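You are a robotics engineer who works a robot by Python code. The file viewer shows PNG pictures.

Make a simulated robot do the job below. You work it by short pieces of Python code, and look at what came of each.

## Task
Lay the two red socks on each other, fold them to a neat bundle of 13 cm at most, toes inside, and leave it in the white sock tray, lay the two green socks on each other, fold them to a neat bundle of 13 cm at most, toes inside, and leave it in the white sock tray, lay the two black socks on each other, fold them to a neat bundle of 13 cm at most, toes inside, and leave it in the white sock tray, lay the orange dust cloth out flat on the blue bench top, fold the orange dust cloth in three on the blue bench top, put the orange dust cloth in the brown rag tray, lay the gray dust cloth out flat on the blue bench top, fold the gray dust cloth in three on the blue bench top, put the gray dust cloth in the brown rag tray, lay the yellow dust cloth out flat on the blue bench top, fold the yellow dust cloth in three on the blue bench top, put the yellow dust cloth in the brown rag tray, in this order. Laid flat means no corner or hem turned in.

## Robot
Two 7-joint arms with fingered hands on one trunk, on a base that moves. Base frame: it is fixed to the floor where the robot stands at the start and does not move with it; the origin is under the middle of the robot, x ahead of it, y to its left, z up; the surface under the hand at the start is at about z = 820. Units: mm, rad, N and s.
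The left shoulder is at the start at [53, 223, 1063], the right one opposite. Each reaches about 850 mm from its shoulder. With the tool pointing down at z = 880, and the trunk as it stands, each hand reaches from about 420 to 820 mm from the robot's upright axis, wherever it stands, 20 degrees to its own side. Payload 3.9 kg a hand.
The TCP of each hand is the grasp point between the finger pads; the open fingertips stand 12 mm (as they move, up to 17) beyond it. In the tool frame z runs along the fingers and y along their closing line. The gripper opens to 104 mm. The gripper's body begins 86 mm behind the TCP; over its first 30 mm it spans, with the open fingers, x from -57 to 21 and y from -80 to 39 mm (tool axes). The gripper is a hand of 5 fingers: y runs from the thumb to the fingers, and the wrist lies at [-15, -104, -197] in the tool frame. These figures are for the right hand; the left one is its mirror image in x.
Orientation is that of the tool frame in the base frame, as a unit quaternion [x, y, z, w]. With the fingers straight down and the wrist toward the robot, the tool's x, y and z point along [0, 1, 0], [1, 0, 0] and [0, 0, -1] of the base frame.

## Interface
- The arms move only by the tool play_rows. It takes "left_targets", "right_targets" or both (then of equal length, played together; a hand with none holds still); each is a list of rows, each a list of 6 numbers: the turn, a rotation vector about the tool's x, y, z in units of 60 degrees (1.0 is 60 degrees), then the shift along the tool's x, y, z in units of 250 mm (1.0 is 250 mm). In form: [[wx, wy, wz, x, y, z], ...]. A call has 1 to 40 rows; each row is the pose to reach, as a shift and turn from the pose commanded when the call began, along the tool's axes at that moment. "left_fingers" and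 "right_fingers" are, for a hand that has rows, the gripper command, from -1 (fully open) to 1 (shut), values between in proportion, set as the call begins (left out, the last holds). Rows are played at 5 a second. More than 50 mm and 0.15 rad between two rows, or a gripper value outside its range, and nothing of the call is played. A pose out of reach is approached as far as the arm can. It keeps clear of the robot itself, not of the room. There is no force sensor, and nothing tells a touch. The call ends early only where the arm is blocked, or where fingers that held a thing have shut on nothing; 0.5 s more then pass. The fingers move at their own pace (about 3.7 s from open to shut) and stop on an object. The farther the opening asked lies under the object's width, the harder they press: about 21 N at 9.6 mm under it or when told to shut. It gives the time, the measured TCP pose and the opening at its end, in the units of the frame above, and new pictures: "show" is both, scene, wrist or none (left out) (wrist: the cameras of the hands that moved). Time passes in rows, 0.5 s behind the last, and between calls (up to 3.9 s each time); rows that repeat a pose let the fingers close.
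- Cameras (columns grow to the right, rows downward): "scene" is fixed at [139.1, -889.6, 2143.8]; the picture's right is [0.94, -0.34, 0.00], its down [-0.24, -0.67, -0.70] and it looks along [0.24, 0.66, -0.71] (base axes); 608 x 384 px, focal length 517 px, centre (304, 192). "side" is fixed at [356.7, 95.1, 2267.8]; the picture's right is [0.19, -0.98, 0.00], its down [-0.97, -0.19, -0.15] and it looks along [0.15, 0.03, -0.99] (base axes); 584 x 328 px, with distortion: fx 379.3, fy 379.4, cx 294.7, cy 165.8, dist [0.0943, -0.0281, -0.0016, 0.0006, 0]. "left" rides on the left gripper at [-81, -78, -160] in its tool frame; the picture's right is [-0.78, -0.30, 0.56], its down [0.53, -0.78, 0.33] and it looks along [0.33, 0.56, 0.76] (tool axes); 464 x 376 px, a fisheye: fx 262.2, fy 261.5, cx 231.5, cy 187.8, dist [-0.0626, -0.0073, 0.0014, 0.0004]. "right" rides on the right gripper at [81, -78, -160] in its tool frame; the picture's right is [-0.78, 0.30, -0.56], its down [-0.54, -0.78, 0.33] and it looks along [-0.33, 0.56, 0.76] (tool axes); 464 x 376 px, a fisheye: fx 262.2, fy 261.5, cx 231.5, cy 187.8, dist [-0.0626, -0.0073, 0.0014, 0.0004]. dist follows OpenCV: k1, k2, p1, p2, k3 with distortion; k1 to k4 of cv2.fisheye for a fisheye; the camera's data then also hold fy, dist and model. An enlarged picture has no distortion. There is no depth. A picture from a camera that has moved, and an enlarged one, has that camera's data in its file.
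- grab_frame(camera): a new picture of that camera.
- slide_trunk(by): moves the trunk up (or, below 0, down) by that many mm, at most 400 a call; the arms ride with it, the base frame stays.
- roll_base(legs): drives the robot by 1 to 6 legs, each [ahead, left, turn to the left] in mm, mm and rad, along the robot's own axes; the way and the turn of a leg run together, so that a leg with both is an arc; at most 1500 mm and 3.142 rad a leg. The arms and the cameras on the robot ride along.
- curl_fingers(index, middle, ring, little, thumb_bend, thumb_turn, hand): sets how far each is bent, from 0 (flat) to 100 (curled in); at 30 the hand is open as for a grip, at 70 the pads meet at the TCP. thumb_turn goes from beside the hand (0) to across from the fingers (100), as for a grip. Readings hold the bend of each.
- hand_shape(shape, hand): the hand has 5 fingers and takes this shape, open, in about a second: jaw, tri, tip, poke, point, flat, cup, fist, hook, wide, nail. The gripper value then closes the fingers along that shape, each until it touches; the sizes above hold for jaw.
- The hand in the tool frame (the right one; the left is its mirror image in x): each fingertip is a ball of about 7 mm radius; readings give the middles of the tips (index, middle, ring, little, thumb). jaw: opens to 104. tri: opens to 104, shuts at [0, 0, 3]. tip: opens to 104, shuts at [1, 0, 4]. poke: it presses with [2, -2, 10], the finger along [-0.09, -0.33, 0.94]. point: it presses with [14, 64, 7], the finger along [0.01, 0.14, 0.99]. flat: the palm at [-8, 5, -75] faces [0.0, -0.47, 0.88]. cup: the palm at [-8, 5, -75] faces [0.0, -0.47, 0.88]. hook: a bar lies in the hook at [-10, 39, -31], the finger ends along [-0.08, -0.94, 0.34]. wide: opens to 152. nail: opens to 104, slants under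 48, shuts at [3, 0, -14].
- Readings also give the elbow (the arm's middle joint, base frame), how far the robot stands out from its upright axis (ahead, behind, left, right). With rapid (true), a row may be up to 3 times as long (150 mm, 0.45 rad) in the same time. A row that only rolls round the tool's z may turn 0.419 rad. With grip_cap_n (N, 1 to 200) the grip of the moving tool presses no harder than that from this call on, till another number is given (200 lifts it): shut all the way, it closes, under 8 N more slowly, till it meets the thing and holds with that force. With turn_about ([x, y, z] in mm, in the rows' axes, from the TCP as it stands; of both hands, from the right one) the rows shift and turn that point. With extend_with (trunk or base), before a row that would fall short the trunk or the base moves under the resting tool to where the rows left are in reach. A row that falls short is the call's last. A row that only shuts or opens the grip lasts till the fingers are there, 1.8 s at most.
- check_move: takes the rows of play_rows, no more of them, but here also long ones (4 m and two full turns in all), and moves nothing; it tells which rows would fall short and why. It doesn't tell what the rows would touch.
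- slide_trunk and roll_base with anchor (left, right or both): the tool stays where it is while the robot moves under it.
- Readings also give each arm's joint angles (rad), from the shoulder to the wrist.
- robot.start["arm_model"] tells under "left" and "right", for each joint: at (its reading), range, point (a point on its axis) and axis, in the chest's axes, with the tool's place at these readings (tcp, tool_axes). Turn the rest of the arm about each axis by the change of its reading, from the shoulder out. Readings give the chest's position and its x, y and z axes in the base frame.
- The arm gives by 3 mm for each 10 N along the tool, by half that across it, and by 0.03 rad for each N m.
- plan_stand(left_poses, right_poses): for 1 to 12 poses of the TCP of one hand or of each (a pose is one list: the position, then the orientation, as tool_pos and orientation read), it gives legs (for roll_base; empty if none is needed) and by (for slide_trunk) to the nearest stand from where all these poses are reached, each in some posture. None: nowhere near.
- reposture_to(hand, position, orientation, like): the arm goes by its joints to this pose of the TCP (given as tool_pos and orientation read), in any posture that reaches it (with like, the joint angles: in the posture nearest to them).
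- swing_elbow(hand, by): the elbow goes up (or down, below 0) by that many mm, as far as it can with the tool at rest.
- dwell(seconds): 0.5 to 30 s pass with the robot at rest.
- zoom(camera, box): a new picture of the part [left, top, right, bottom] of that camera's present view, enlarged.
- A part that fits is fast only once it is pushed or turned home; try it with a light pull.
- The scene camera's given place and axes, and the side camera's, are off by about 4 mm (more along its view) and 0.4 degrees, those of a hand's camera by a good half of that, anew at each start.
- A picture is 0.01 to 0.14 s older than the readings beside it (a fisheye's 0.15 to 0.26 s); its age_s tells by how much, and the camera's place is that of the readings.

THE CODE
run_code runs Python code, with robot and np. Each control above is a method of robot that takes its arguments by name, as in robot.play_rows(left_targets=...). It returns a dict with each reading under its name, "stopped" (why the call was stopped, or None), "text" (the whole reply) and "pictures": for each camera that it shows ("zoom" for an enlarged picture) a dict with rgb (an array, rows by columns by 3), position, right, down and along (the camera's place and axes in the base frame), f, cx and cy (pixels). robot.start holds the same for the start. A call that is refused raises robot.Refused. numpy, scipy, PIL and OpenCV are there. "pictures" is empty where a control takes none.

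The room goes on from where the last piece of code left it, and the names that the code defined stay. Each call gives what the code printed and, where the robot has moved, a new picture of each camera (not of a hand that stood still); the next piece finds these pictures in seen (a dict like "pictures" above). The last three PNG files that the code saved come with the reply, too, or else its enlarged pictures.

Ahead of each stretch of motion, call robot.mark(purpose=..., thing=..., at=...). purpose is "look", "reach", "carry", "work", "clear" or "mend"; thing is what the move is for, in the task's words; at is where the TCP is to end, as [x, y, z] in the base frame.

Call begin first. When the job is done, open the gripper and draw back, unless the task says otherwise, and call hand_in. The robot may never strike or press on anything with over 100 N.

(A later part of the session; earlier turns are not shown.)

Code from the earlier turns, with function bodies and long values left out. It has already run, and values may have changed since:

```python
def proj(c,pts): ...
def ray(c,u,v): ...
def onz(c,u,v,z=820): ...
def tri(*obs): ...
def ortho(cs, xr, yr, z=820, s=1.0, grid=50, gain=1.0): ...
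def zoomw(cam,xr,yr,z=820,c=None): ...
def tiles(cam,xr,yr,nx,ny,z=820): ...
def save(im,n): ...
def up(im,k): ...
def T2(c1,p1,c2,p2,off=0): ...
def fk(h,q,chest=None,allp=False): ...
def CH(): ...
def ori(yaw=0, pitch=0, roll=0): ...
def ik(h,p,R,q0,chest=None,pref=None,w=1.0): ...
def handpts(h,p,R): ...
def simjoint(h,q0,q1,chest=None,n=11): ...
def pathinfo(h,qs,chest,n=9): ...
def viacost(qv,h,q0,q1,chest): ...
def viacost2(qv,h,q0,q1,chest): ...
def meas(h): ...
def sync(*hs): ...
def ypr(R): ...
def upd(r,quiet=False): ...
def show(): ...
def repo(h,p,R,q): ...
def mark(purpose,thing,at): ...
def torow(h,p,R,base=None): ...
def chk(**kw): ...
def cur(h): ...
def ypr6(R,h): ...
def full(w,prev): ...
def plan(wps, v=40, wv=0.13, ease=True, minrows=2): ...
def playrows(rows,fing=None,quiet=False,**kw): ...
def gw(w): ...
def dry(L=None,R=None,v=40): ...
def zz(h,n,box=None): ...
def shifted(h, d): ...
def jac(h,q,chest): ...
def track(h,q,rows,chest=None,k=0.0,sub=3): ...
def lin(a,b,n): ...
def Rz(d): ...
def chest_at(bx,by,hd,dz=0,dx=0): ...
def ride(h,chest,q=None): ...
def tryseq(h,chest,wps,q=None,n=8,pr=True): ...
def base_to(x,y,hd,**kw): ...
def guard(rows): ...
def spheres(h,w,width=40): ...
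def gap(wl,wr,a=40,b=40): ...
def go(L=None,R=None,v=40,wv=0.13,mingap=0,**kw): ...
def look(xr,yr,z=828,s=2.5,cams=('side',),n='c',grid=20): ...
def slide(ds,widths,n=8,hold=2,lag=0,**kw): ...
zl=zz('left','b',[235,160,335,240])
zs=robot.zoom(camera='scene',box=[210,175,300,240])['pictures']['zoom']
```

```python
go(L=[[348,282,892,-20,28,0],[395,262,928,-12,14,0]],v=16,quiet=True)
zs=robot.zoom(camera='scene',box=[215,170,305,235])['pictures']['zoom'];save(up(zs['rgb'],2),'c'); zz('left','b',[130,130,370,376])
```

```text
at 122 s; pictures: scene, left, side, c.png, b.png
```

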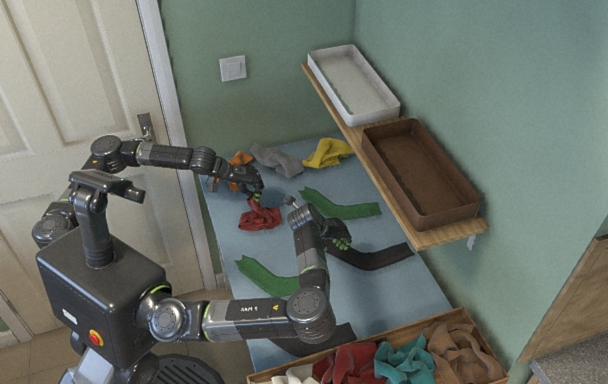

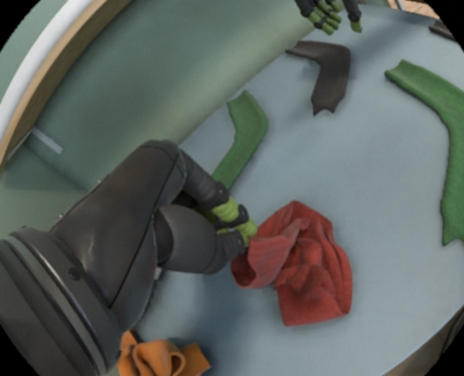

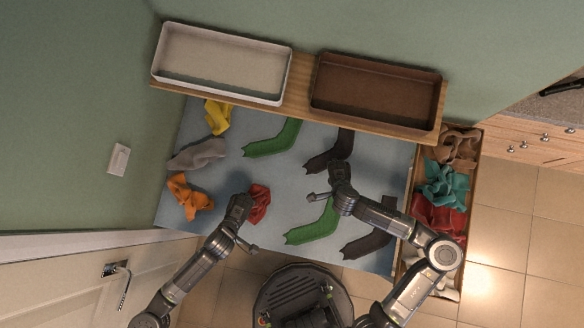

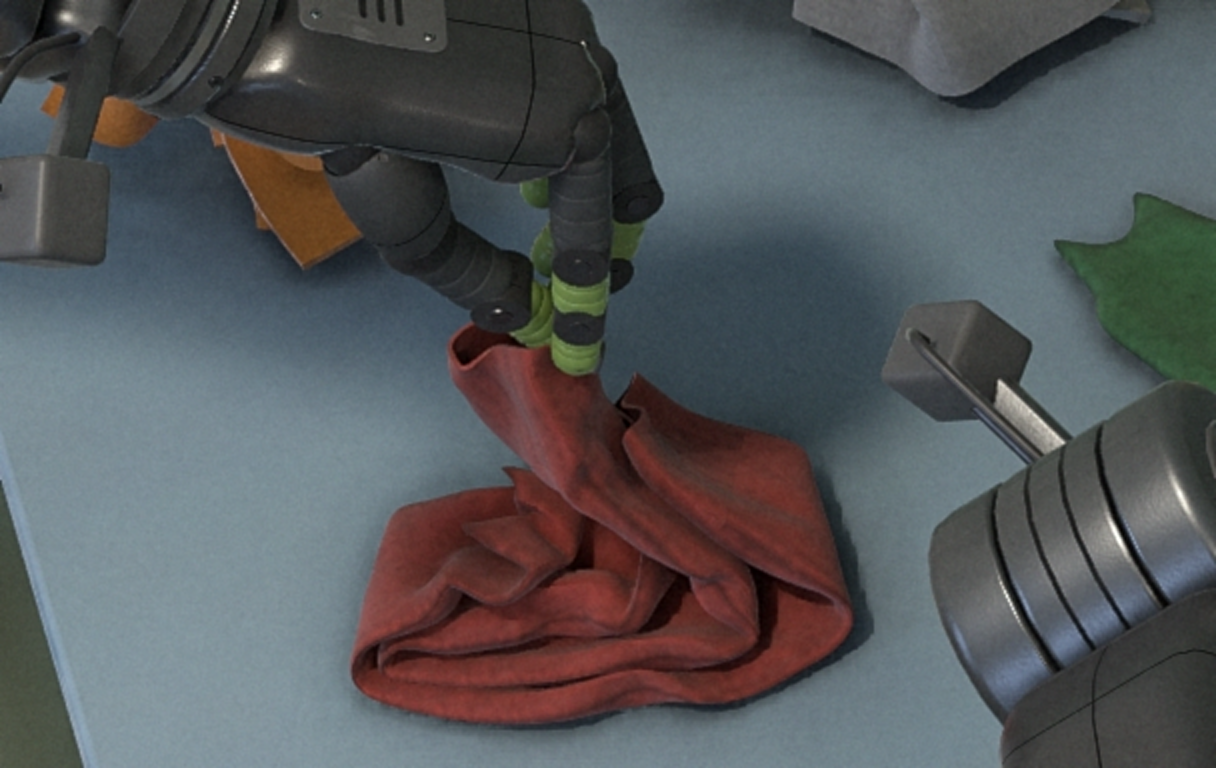

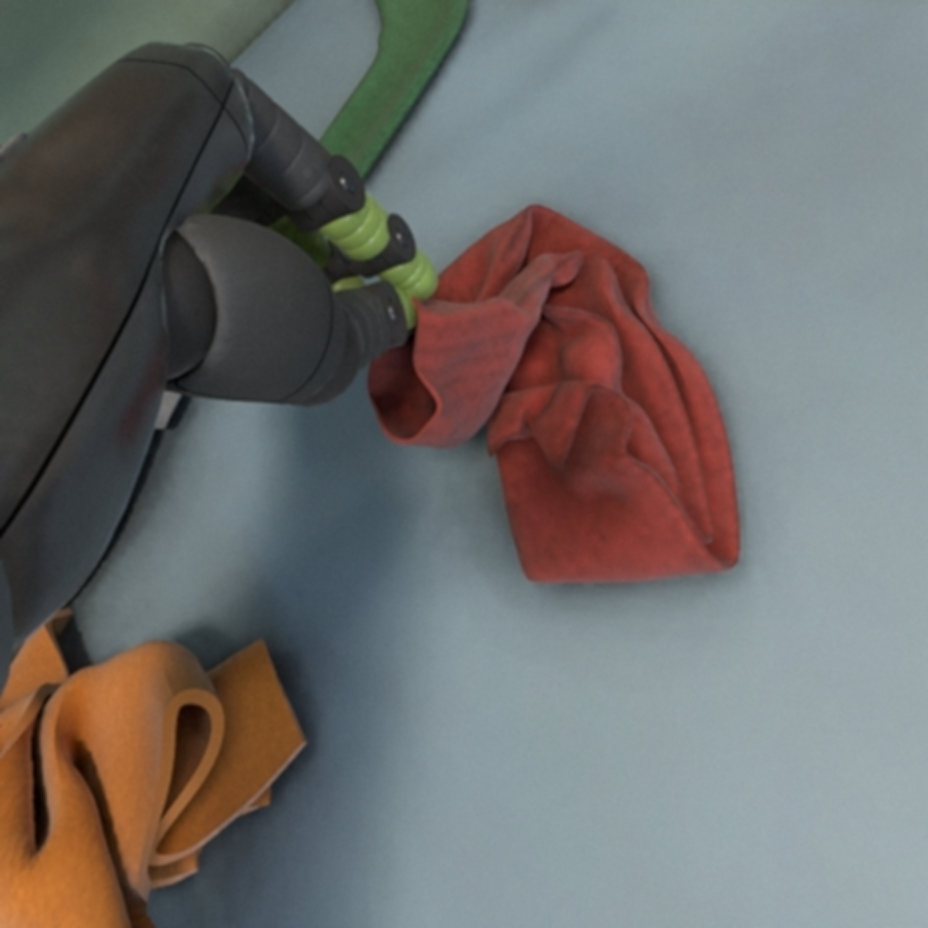

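```python
go(L=[[440,250,938,-5,4,0],[488,243,912,0,-6,0],[522,241,868,3,-12,0],[531,241,846,3,-12,0]],R=[[560,-20,925],[570,-40,925],[575,-50,925],[575,-50,925]],v=16)
zs=robot.zoom(camera='scene',box=[220,170,320,240])['pictures']['zoom'];save(up(zs['rgb'],2),'c'); zz('left','b',[130,130,370,376])
```

```text
GUARD [('left', 'ik err', 23)] ('left', 'ik err', 23) 1
Traceback (most recent call last):
  File "code61", line 2, in <module>
    go(L=[[440,250,938,-5,4,0],[488,243,912,0,-6,0],[522,241,868,3,-12,0],[531,241,846,3,-12,0]],R=[[560,-20,925],[570,-40,925],[575,-50,925],[575,-50,925]],v=16)
    ~~^^^^^^^^^^^^^^^^^^^^^^^^^^^^^^^^^^^^^^^^^^^^^^^^^^^^^^^^^^^^^^^^^^^^^^^^^^^^^^^^^^^^^^^^^^^^^^^^^^^^^^^^^^^^^^^^^^^^^^^^^^^^^^^^^^^^^^^^^^^^^^^^^^^^^^^^^^^^
  File "code39", line 9, in go
    return _go(L=L,R=R,v=v,wv=wv,**kw)
  File "code28", line 24, in go
    if not force: raise RuntimeError('guard')
                  ^^^^^^^^^^^^^^^^^^^^^^^^^^^
RuntimeError: guard
at 122 s; pictures: none, as the robot has not moved
```

```python
go(L=[[440,250,938,-3,8,0],[488,243,912,2,4,0],[522,241,868,4,2,0],[531,241,846,4,2,0]],R=[[555,-15,925],[565,-30,925],[570,-40,925],[570,-40,925]],v=16)
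zs=robot.zoom(camera='scene',box=[220,170,320,240])['pictures']['zoom'];save(up(zs['rgb'],2),'c'); zz('left','b',[130,130,370,376])
```

```text
left [531.  241.  846.3] ypr [3.6 2.1 0.1] w 0.0 q [ 1.68 -0.15 -1.56  0.72  1.27 -0.91  0.41] elb [118.0, 305.0, 1049.0] ('err', array([0. , 0. , 0.3]))
right [570.  -39.6 924.9] ypr [15.  -0.  -0.2] w 29.4 q [ 2.31  1.18 -2.1   1.84 -1.93  1.18 -2.05] elb [348.0, -357.0, 1134.0] ('err', array([ 0. ,  0.4, -0.1]))
t 124.9 base [-100.3, -36.0, 0.619] chest [-82.7, -30.3, 1068.7] 8.8 [-186.0, 205.0]
at 125 s; pictures: scene, right, left, side, c.png, b.png
```

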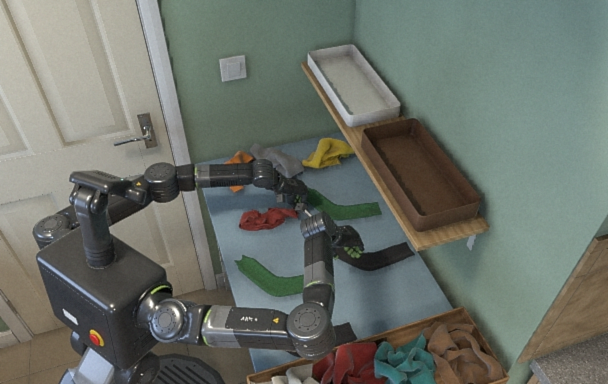

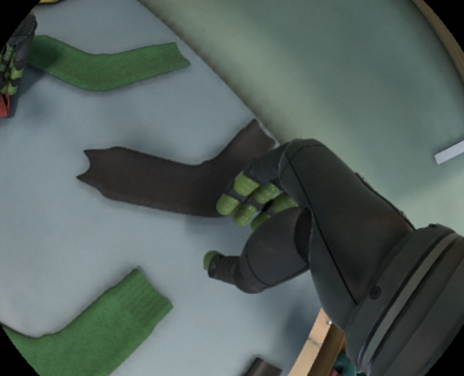

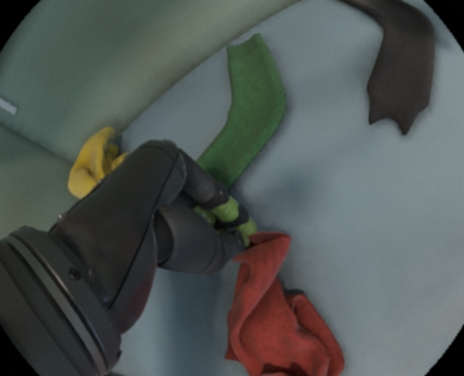

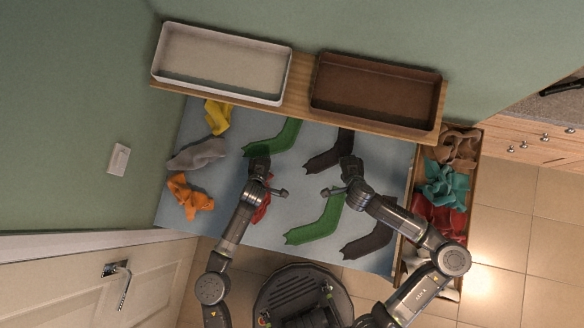

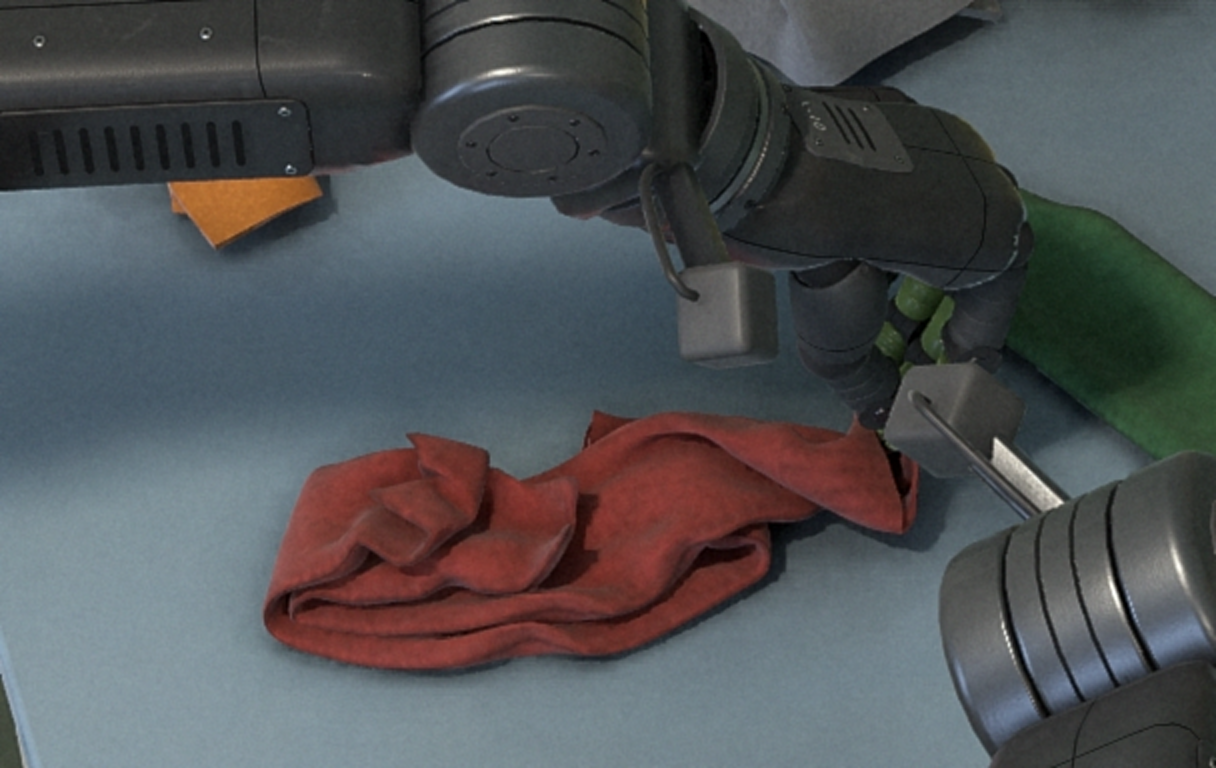

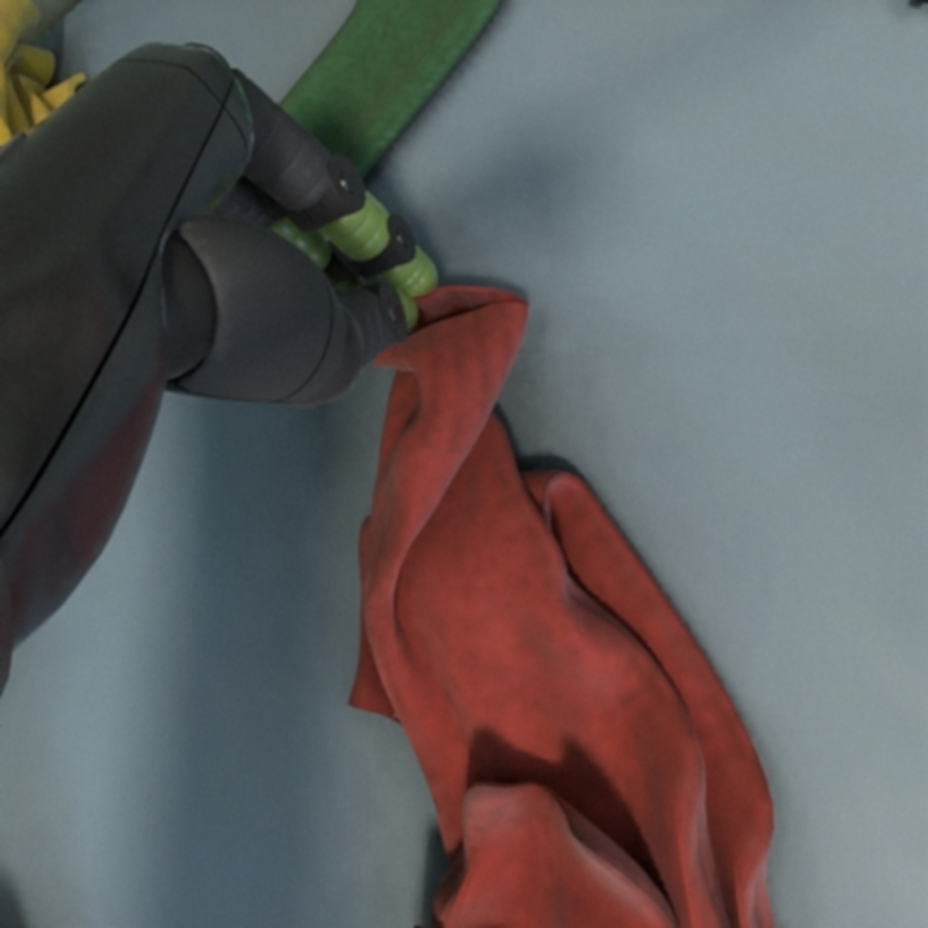

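```python
slide({'left':[0,0,0]},{'left':18},n=1,hold=2,quiet=True)
go(L=[[533,243,880,4,2,0],[450,310,925,-5,0,0],[380,335,925,-15,0,0]],v=[15,30,30])
zl=zz('left','b',[200,90,400,290]);zs=robot.zoom(camera='scene',box=[228,185,308,240])['pictures']['zoom'];save(up(zs['rgb'],2),'a')
look((300,560),(180,340),cams=('side','left','scene'),z=835,s=2.6)
```

```text
left [379.4 334.3 924.9] ypr [-15.1  -0.2   0.1] w 17.8 q [ 1.76  0.45 -1.43  1.4   1.52 -1.09  0.07] elb [-9.0, 453.0, 1075.0] ('err', array([-0.6, -0.7, -0.1]))
right [570.5 -40.1 924.8] ypr [15.  -0.  -0.2] w 29.4 q [ 2.31  1.18 -2.1   1.84 -1.92  1.18 -2.06] elb [348.0, -358.0, 1132.0] ('err', array([ 0.5, -0.1, -0.2]))
t 129.0 base [-100.3, -36.0, 0.619] chest [-83.2, -29.2, 1067.4] 8.9 [-186.0, 205.0]
at 129 s; pictures: scene, left, side, b.png, a.png, c.png
```

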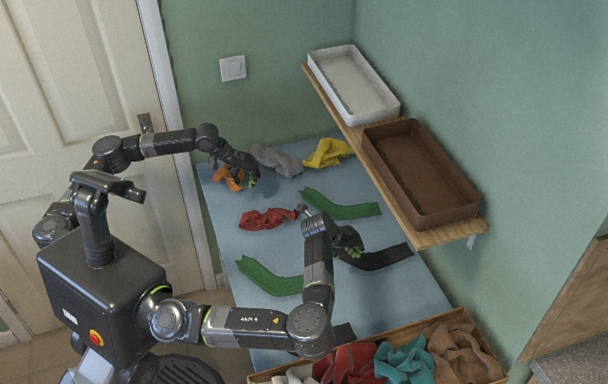

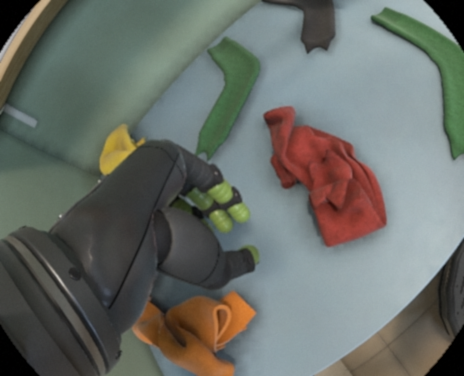

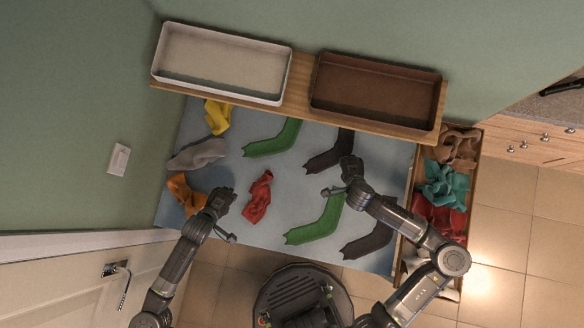

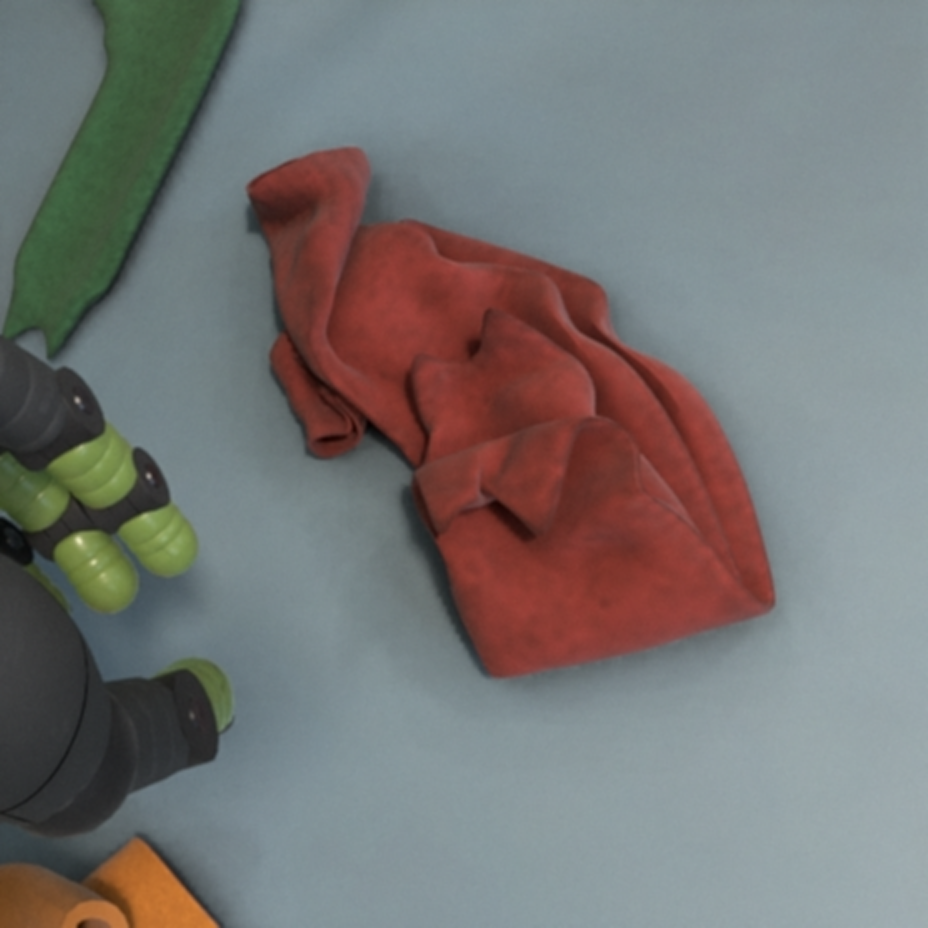

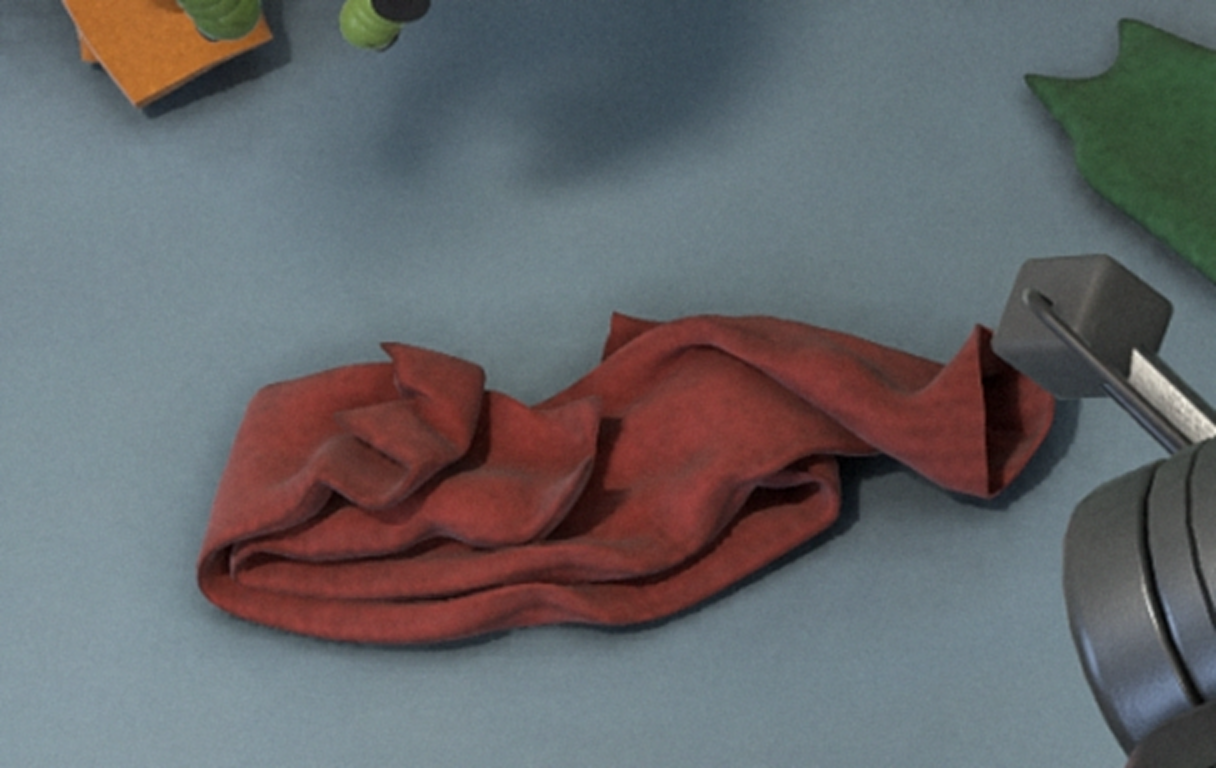

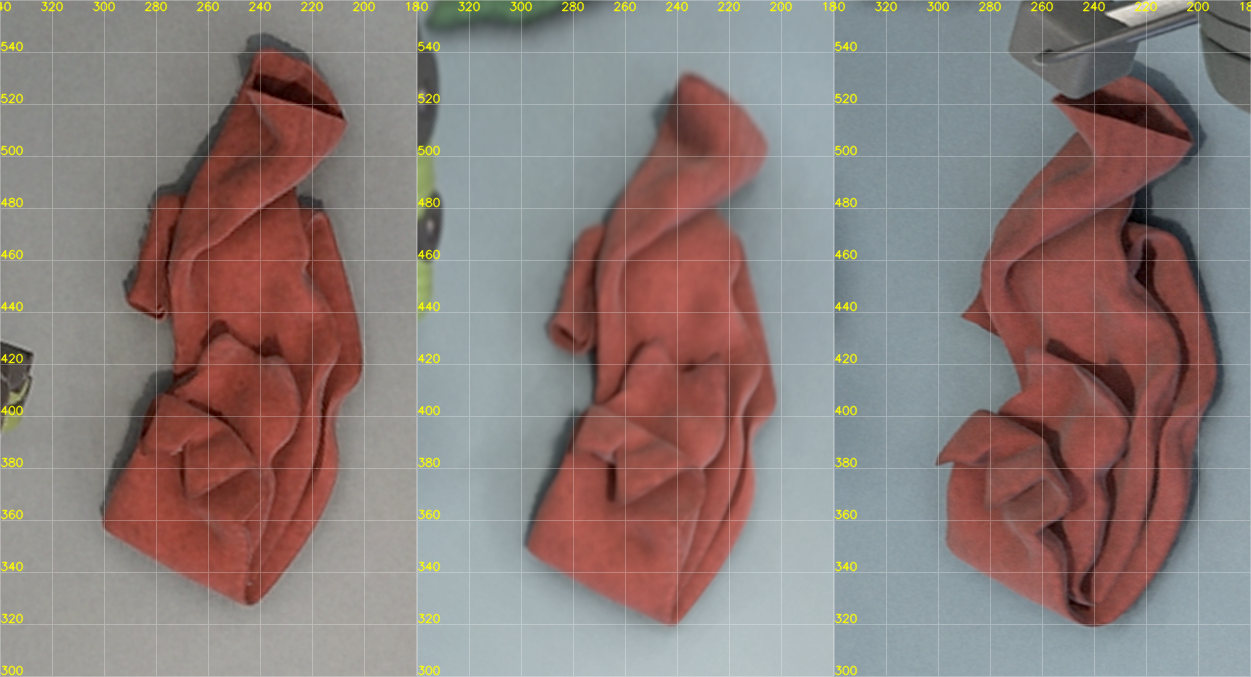

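```python
go(L=[[480,255,905,20,0,0],[519,227,875,30,-3,0],[521,227,833]],wl=34,v=[35,22,12],quiet=True)
slide({'left':[0,-8,0]},{'left':0},n=4,hold=3,lag=2,quiet=True)
go(L=[[503,226,872,20,0,0],[468,232,915,-20,0,0],[425,242,935,-85,0,0]],v=18)
zz('left','b',[130,130,370,376]);zs=robot.zoom(camera='scene',box=[228,165,308,230])['pictures']['zoom'];save(up(zs['rgb'],2),'a')
```

```text
GUARD [('left', 'ik err', 7)] ('left', 'ik err', 7) 1
Traceback (most recent call last):
  File "code64", line 4, in <module>
    go(L=[[503,226,872,20,0,0],[468,232,915,-20,0,0],[425,242,935,-85,0,0]],v=18)
    ~~^^^^^^^^^^^^^^^^^^^^^^^^^^^^^^^^^^^^^^^^^^^^^^^^^^^^^^^^^^^^^^^^^^^^^^^^^^^
  File "code39", line 9, in go
    return _go(L=L,R=R,v=v,wv=wv,**kw)
  File "code28", line 24, in go
    if not force: raise RuntimeError('guard')
                  ^^^^^^^^^^^^^^^^^^^^^^^^^^^
RuntimeError: guard
at 136 s; pictures: scene, left, side
```

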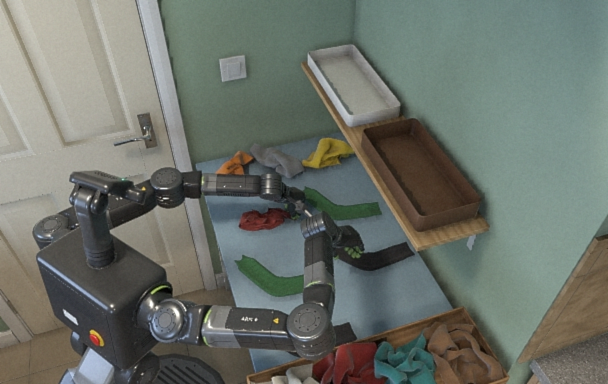

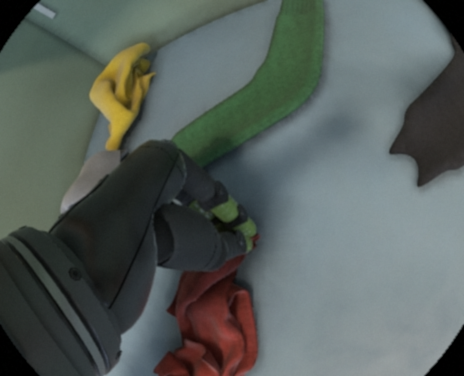

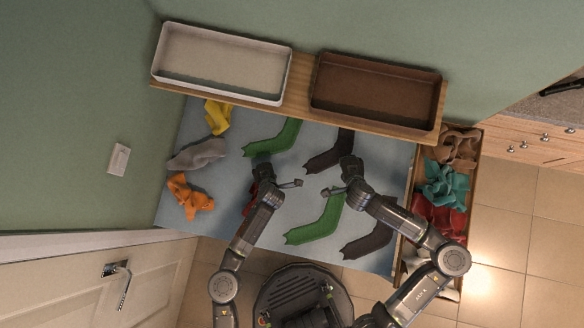

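```python
go(L=[[503,226,872,20,0,0],[462,233,918,-15,0,0],[408,246,932,-75,0,0]],v=18)
zz('left','b',[130,130,370,376]);zs=robot.zoom(camera='scene',box=[228,165,308,230])['pictures']['zoom'];save(up(zs['rgb'],2),'a')
```

```text
left [408.1 246.3 932.6] ypr [-74.9  -0.1   0.4] w 0.0 q [ 1.72  0.   -1.23  0.71  1.91 -1.55 -1.18] elb [94.0, 350.0, 1071.0] ('err', array([0.1, 0.3, 0.6]))
right [570.4 -40.1 925. ] ypr [15.  -0.  -0.2] w 29.4 q [ 2.31  1.18 -2.1   1.84 -1.93  1.18 -2.06] elb [347.0, -358.0, 1133.0] ('err', array([ 0.4, -0.1,  0. ]))
t 139.6 base [-100.3, -36.0, 0.619] chest [-82.9, -30.2, 1068.4] 8.8 [-186.0, 205.0]
at 140 s; pictures: scene, left, side, b.png, a.png
```

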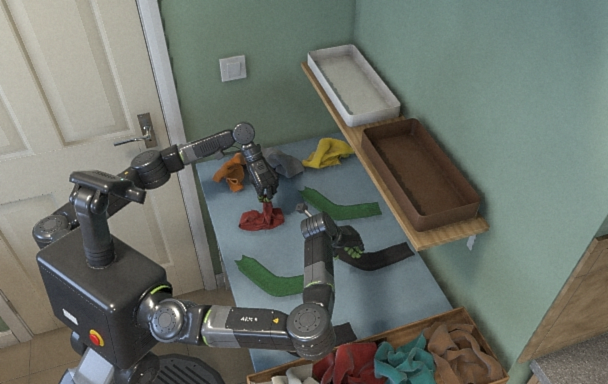

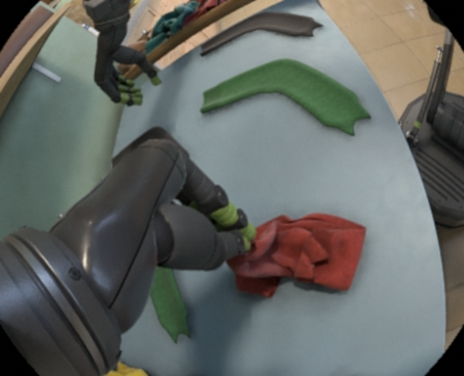

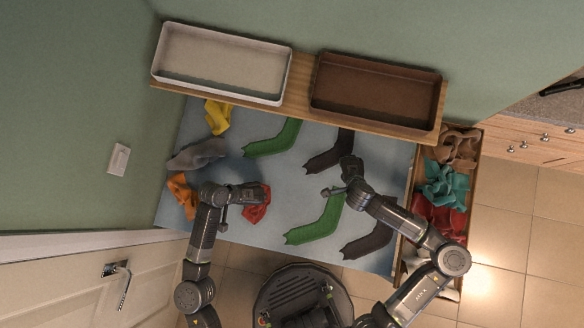

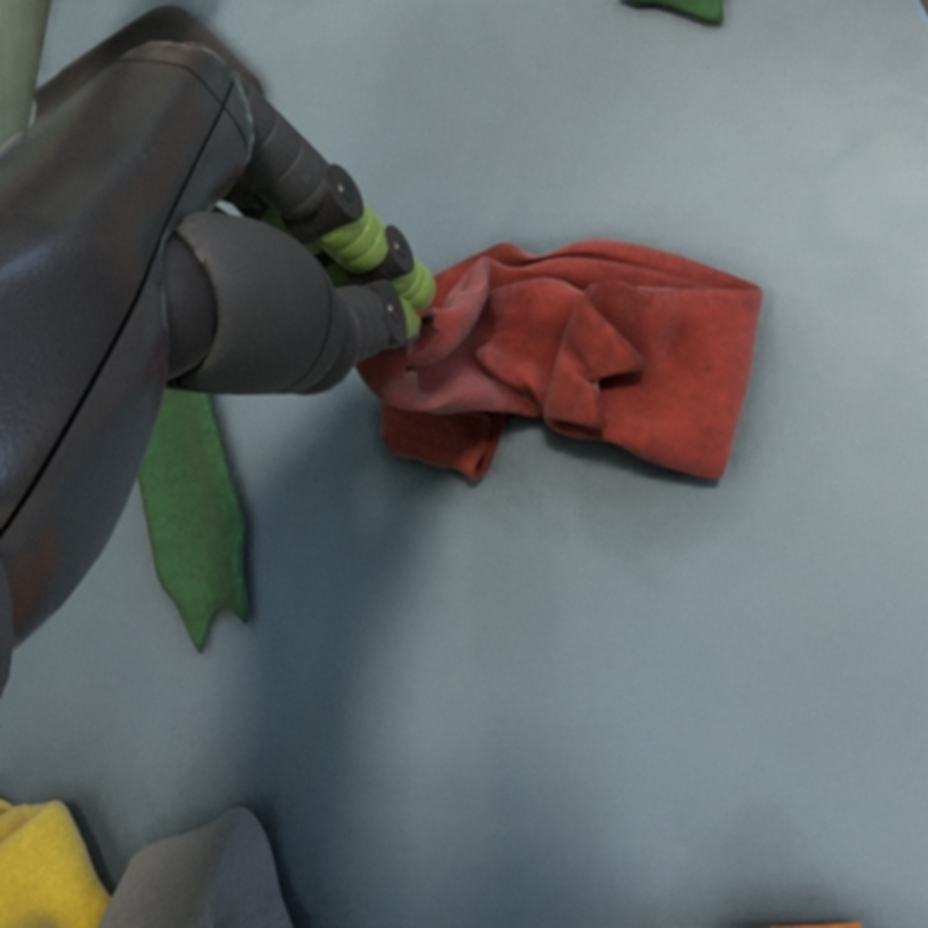

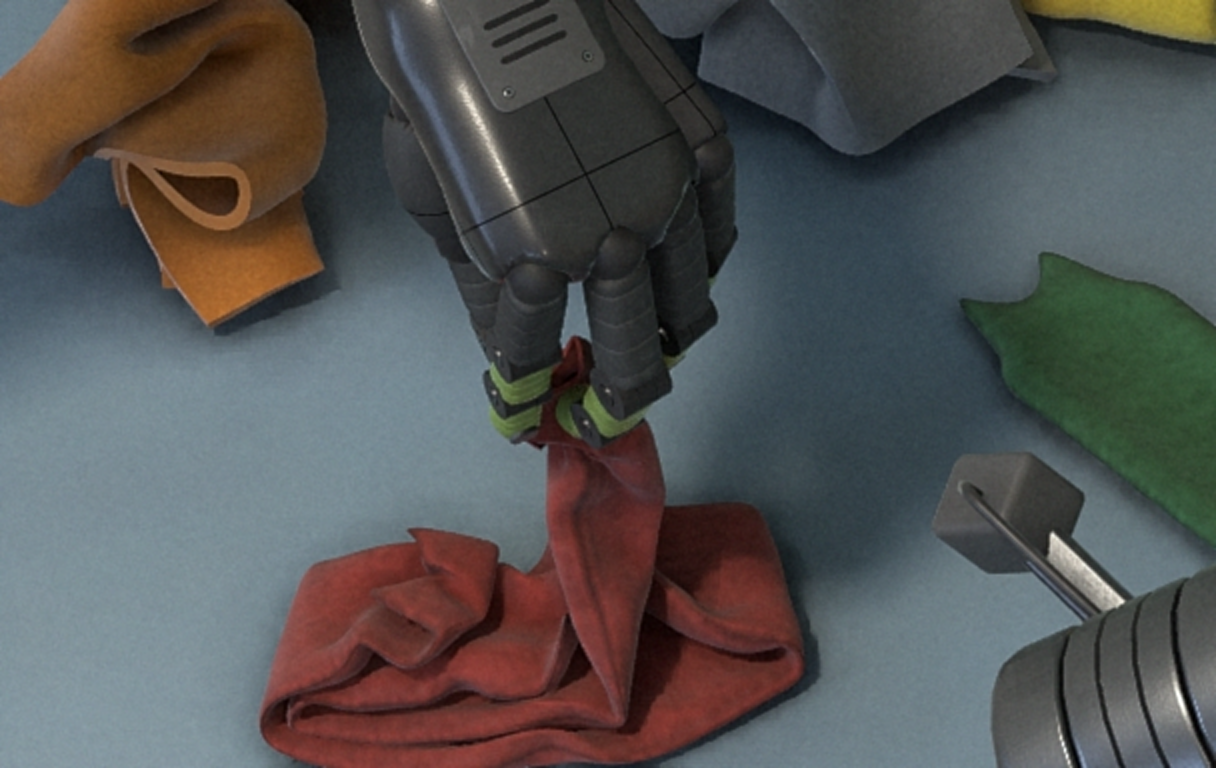

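```python
go(L=[[372,257,905,-95,0,0],[347,266,860,-100,0,0]],v=16,quiet=True)
slide({'left':[0,0,0]},{'left':18},n=1,hold=2,quiet=True)
go(L=[[344,268,895,-95,0,0],[400,300,925,-40,0,0],[420,305,920,-15,0,0]],v=[15,30,30])
zl=zz('left','b',[200,120,400,320]);zs=robot.zoom(camera='scene',box=[228,185,308,240])['pictures']['zoom'];save(up(zs['rgb'],2),'a')
look((300,520),(180,340),cams=('side','left','scene'),z=835,s=2.6)
```

```text
left [419.8 304.8 920.2] ypr [-15.   -0.1  -0.1] w 19.1 q [ 1.72  0.3  -1.39  1.25  1.47 -1.1   0.07] elb [31.0, 423.0, 1067.0] ('err', array([-0.2, -0.2,  0.2]))
right [570.4 -40.  924.9] ypr [15.  -0.  -0.2] w 29.4 q [ 2.31  1.18 -2.1   1.84 -1.93  1.18 -2.06] elb [347.0, -358.0, 1133.0] ('err', array([ 0.4,  0. , -0.1]))
t 146.8 base [-100.3, -36.0, 0.619] chest [-83.3, -29.7, 1068.6] 8.8 [-186.0, 205.0]
at 147 s; pictures: scene, left, side, b.png, a.png, c.png
```

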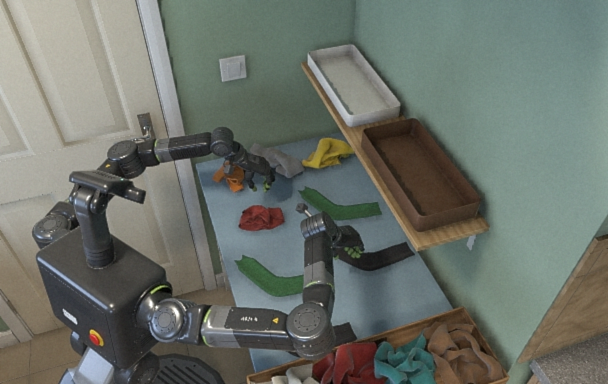

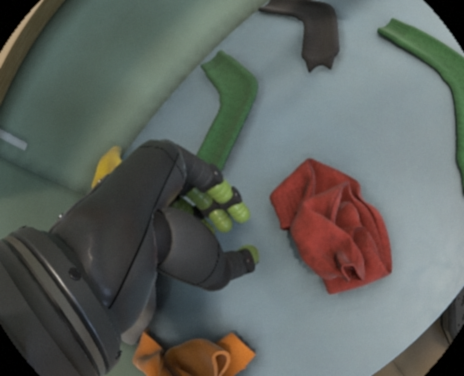

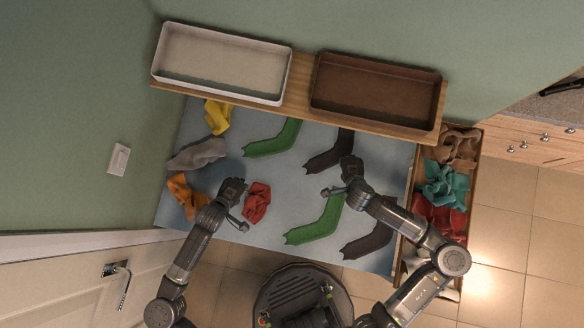

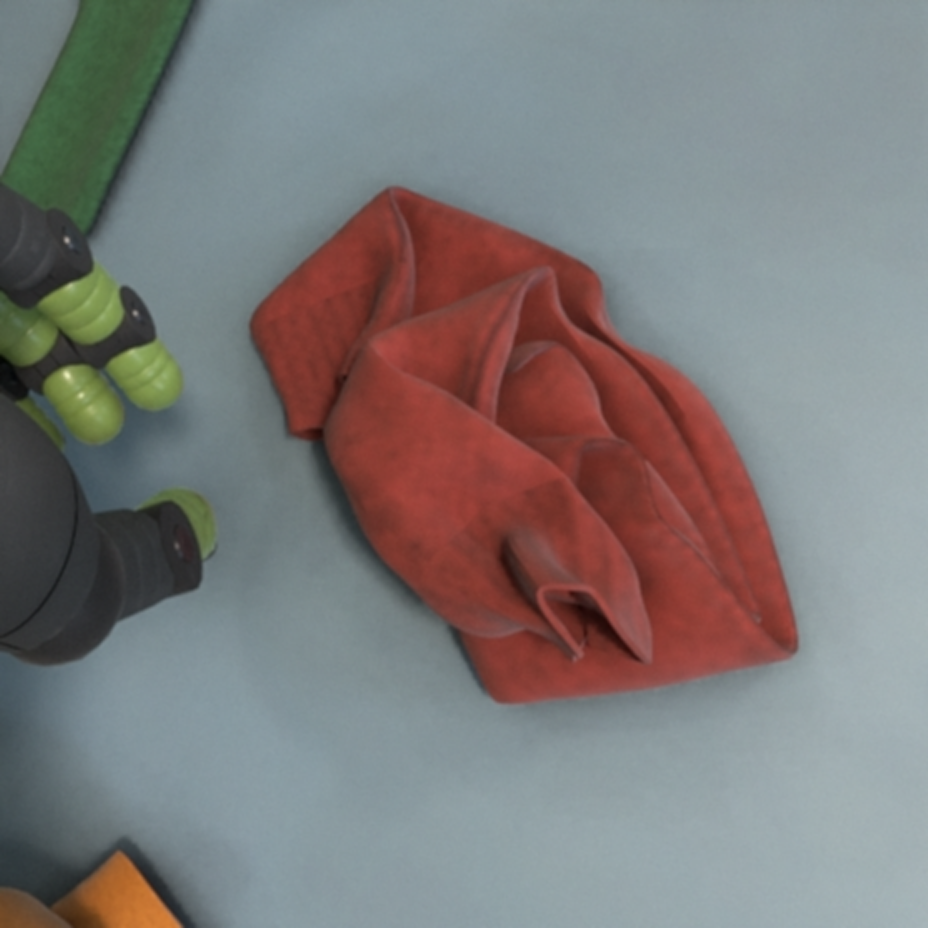

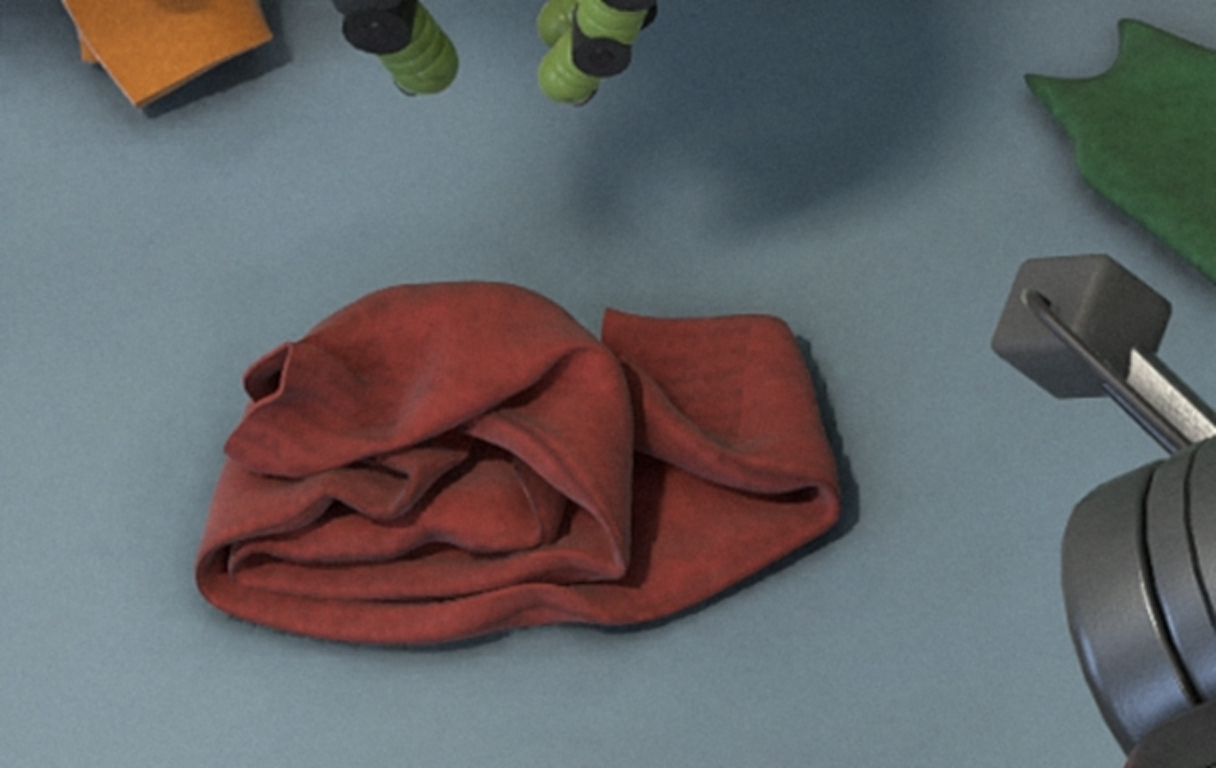

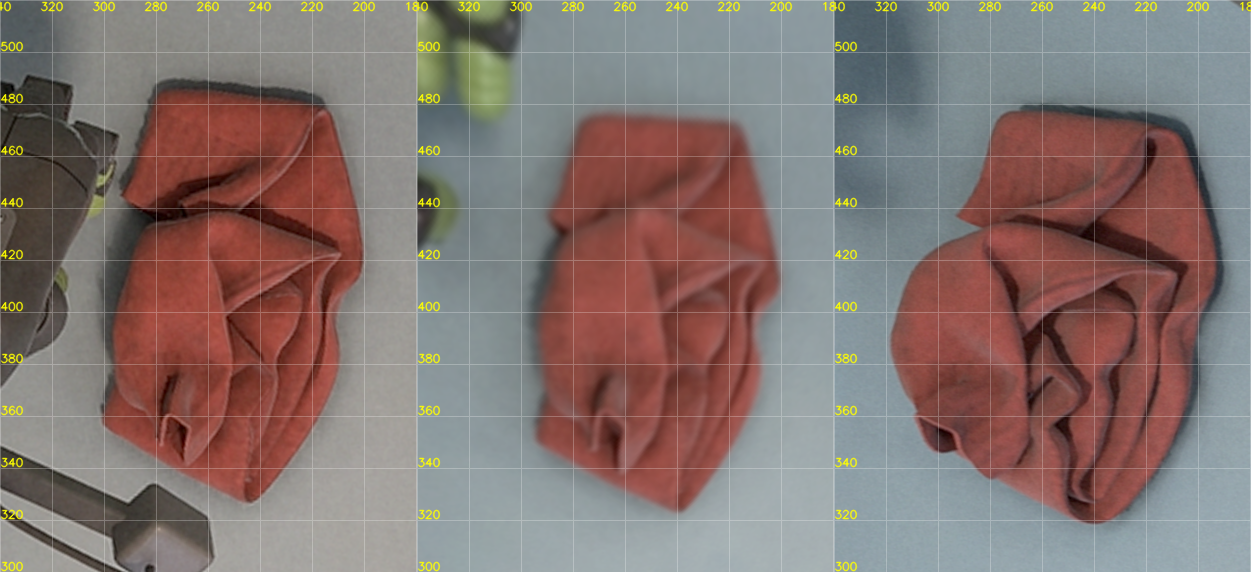

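```python
go(L=[[375,285,920,-60,0,0],[351,267,893,-100,0,0],[351,267,858]],wl=26,v=[30,25,12],quiet=True)
slide({'left':[0,0,0]},{'left':0},n=1,hold=4,quiet=True)
go(L=[[368,260,900,-85,0,0],[405,246,932,-5,0,0]],v=16)
zz('left','b',[130,130,370,376]);zs=robot.zoom(camera='scene',box=[228,165,308,230])['pictures']['zoom'];save(up(zs['rgb'],2),'a')
```

```text
left [404.6 246.3 932.4] ypr [-5.2 -0.   0.2] w 0.0 q [ 1.8   0.28 -1.47  1.46  1.31 -1.13  0.54] elb [37.0, 417.0, 1091.0] ('err', array([-0.4,  0.3,  0.4]))
right [570.4 -40.  924.9] ypr [15.  -0.  -0.2] w 29.4 q [ 2.3   1.18 -2.1   1.84 -1.93  1.18 -2.06] elb [348.0, -358.0, 1134.0] ('err', array([ 0.4,  0. , -0.1]))
t 157.1 base [-100.3, -36.0, 0.619] chest [-83.5, -30.0, 1069.3] 8.7 [-186.0, 205.0]
at 157 s; pictures: scene, left, side, b.png, a.png
```

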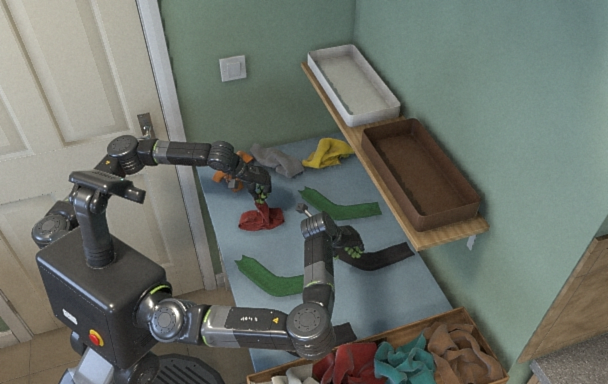

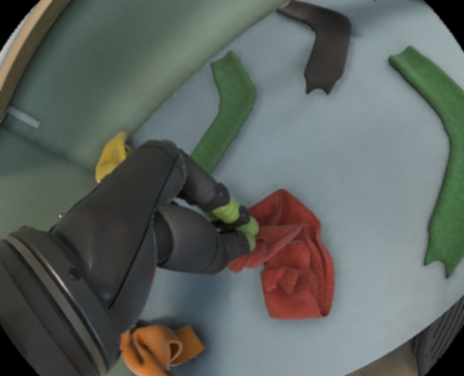

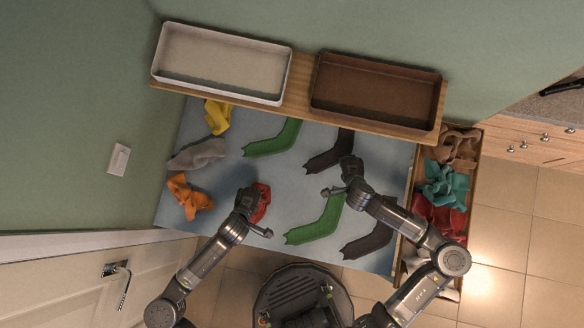

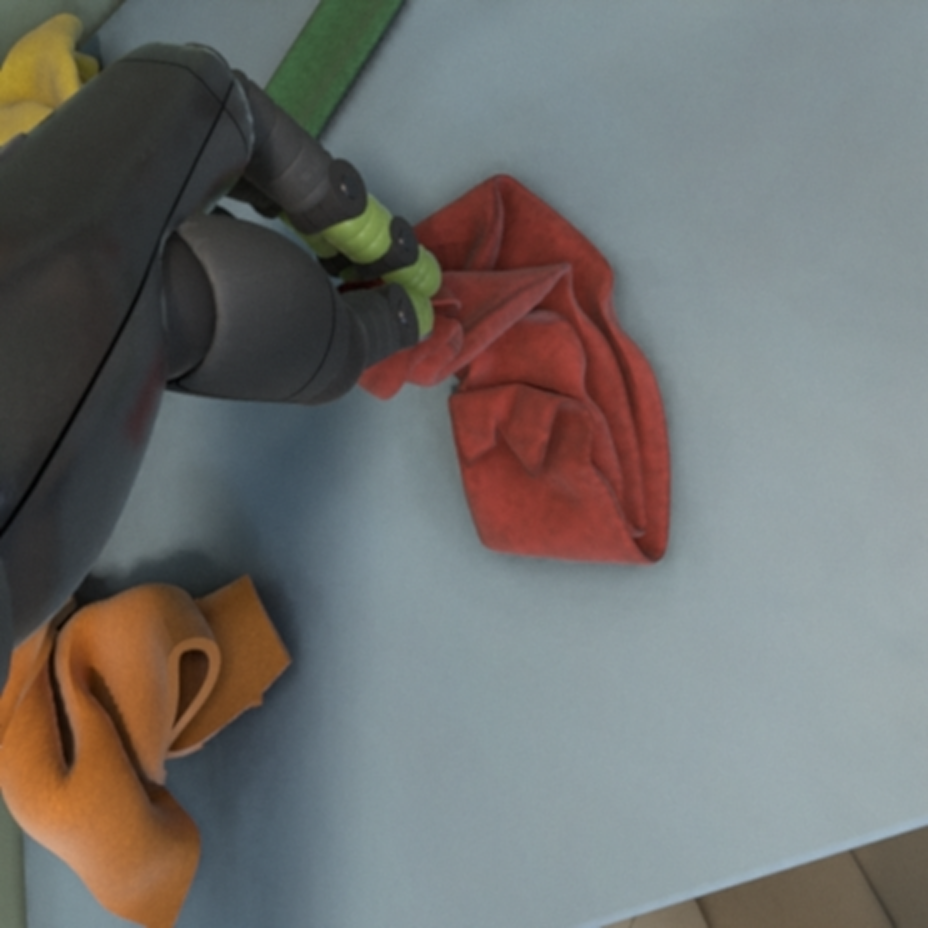

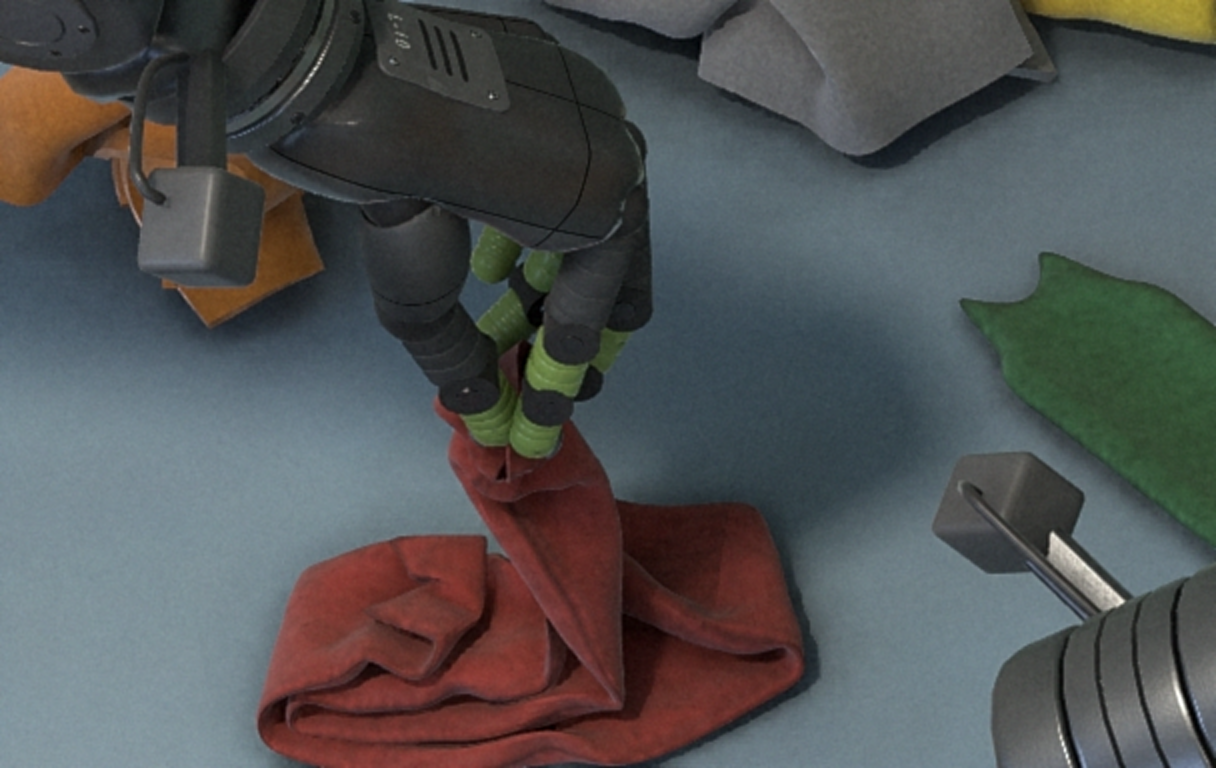

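```python
go(L=[[398,244,928,42,0,0],[368,250,902,45,0,0],[343,257,862,40,0,0]],v=16)
zz('left','b',[130,130,370,376]);zs=robot.zoom(camera='scene',box=[228,175,308,240])['pictures']['zoom'];save(up(zs['rgb'],2),'a')
look((300,520),(180,340),cams=('side','left'),z=840,s=2.6)
```

```text
left [342.8 256.9 862.3] ypr [39.8  0.2  0.2] w 0.0 q [ 1.8   0.27 -1.67  1.75  0.98 -1.49  1.61] elb [38.0, 416.0, 1086.0] ('err', array([-0.2, -0.1,  0.3]))
right [570.4 -40.  925. ] ypr [15.  -0.  -0.2] w 29.4 q [ 2.31  1.18 -2.1   1.84 -1.92  1.18 -2.06] elb [348.0, -358.0, 1133.0] ('err', array([0.4, 0. , 0. ]))
t 160.9 base [-100.3, -36.0, 0.619] chest [-83.4, -29.8, 1068.3] 8.8 [-186.0, 205.0]
at 161 s; pictures: scene, left, side, b.png, a.png, c.png
```

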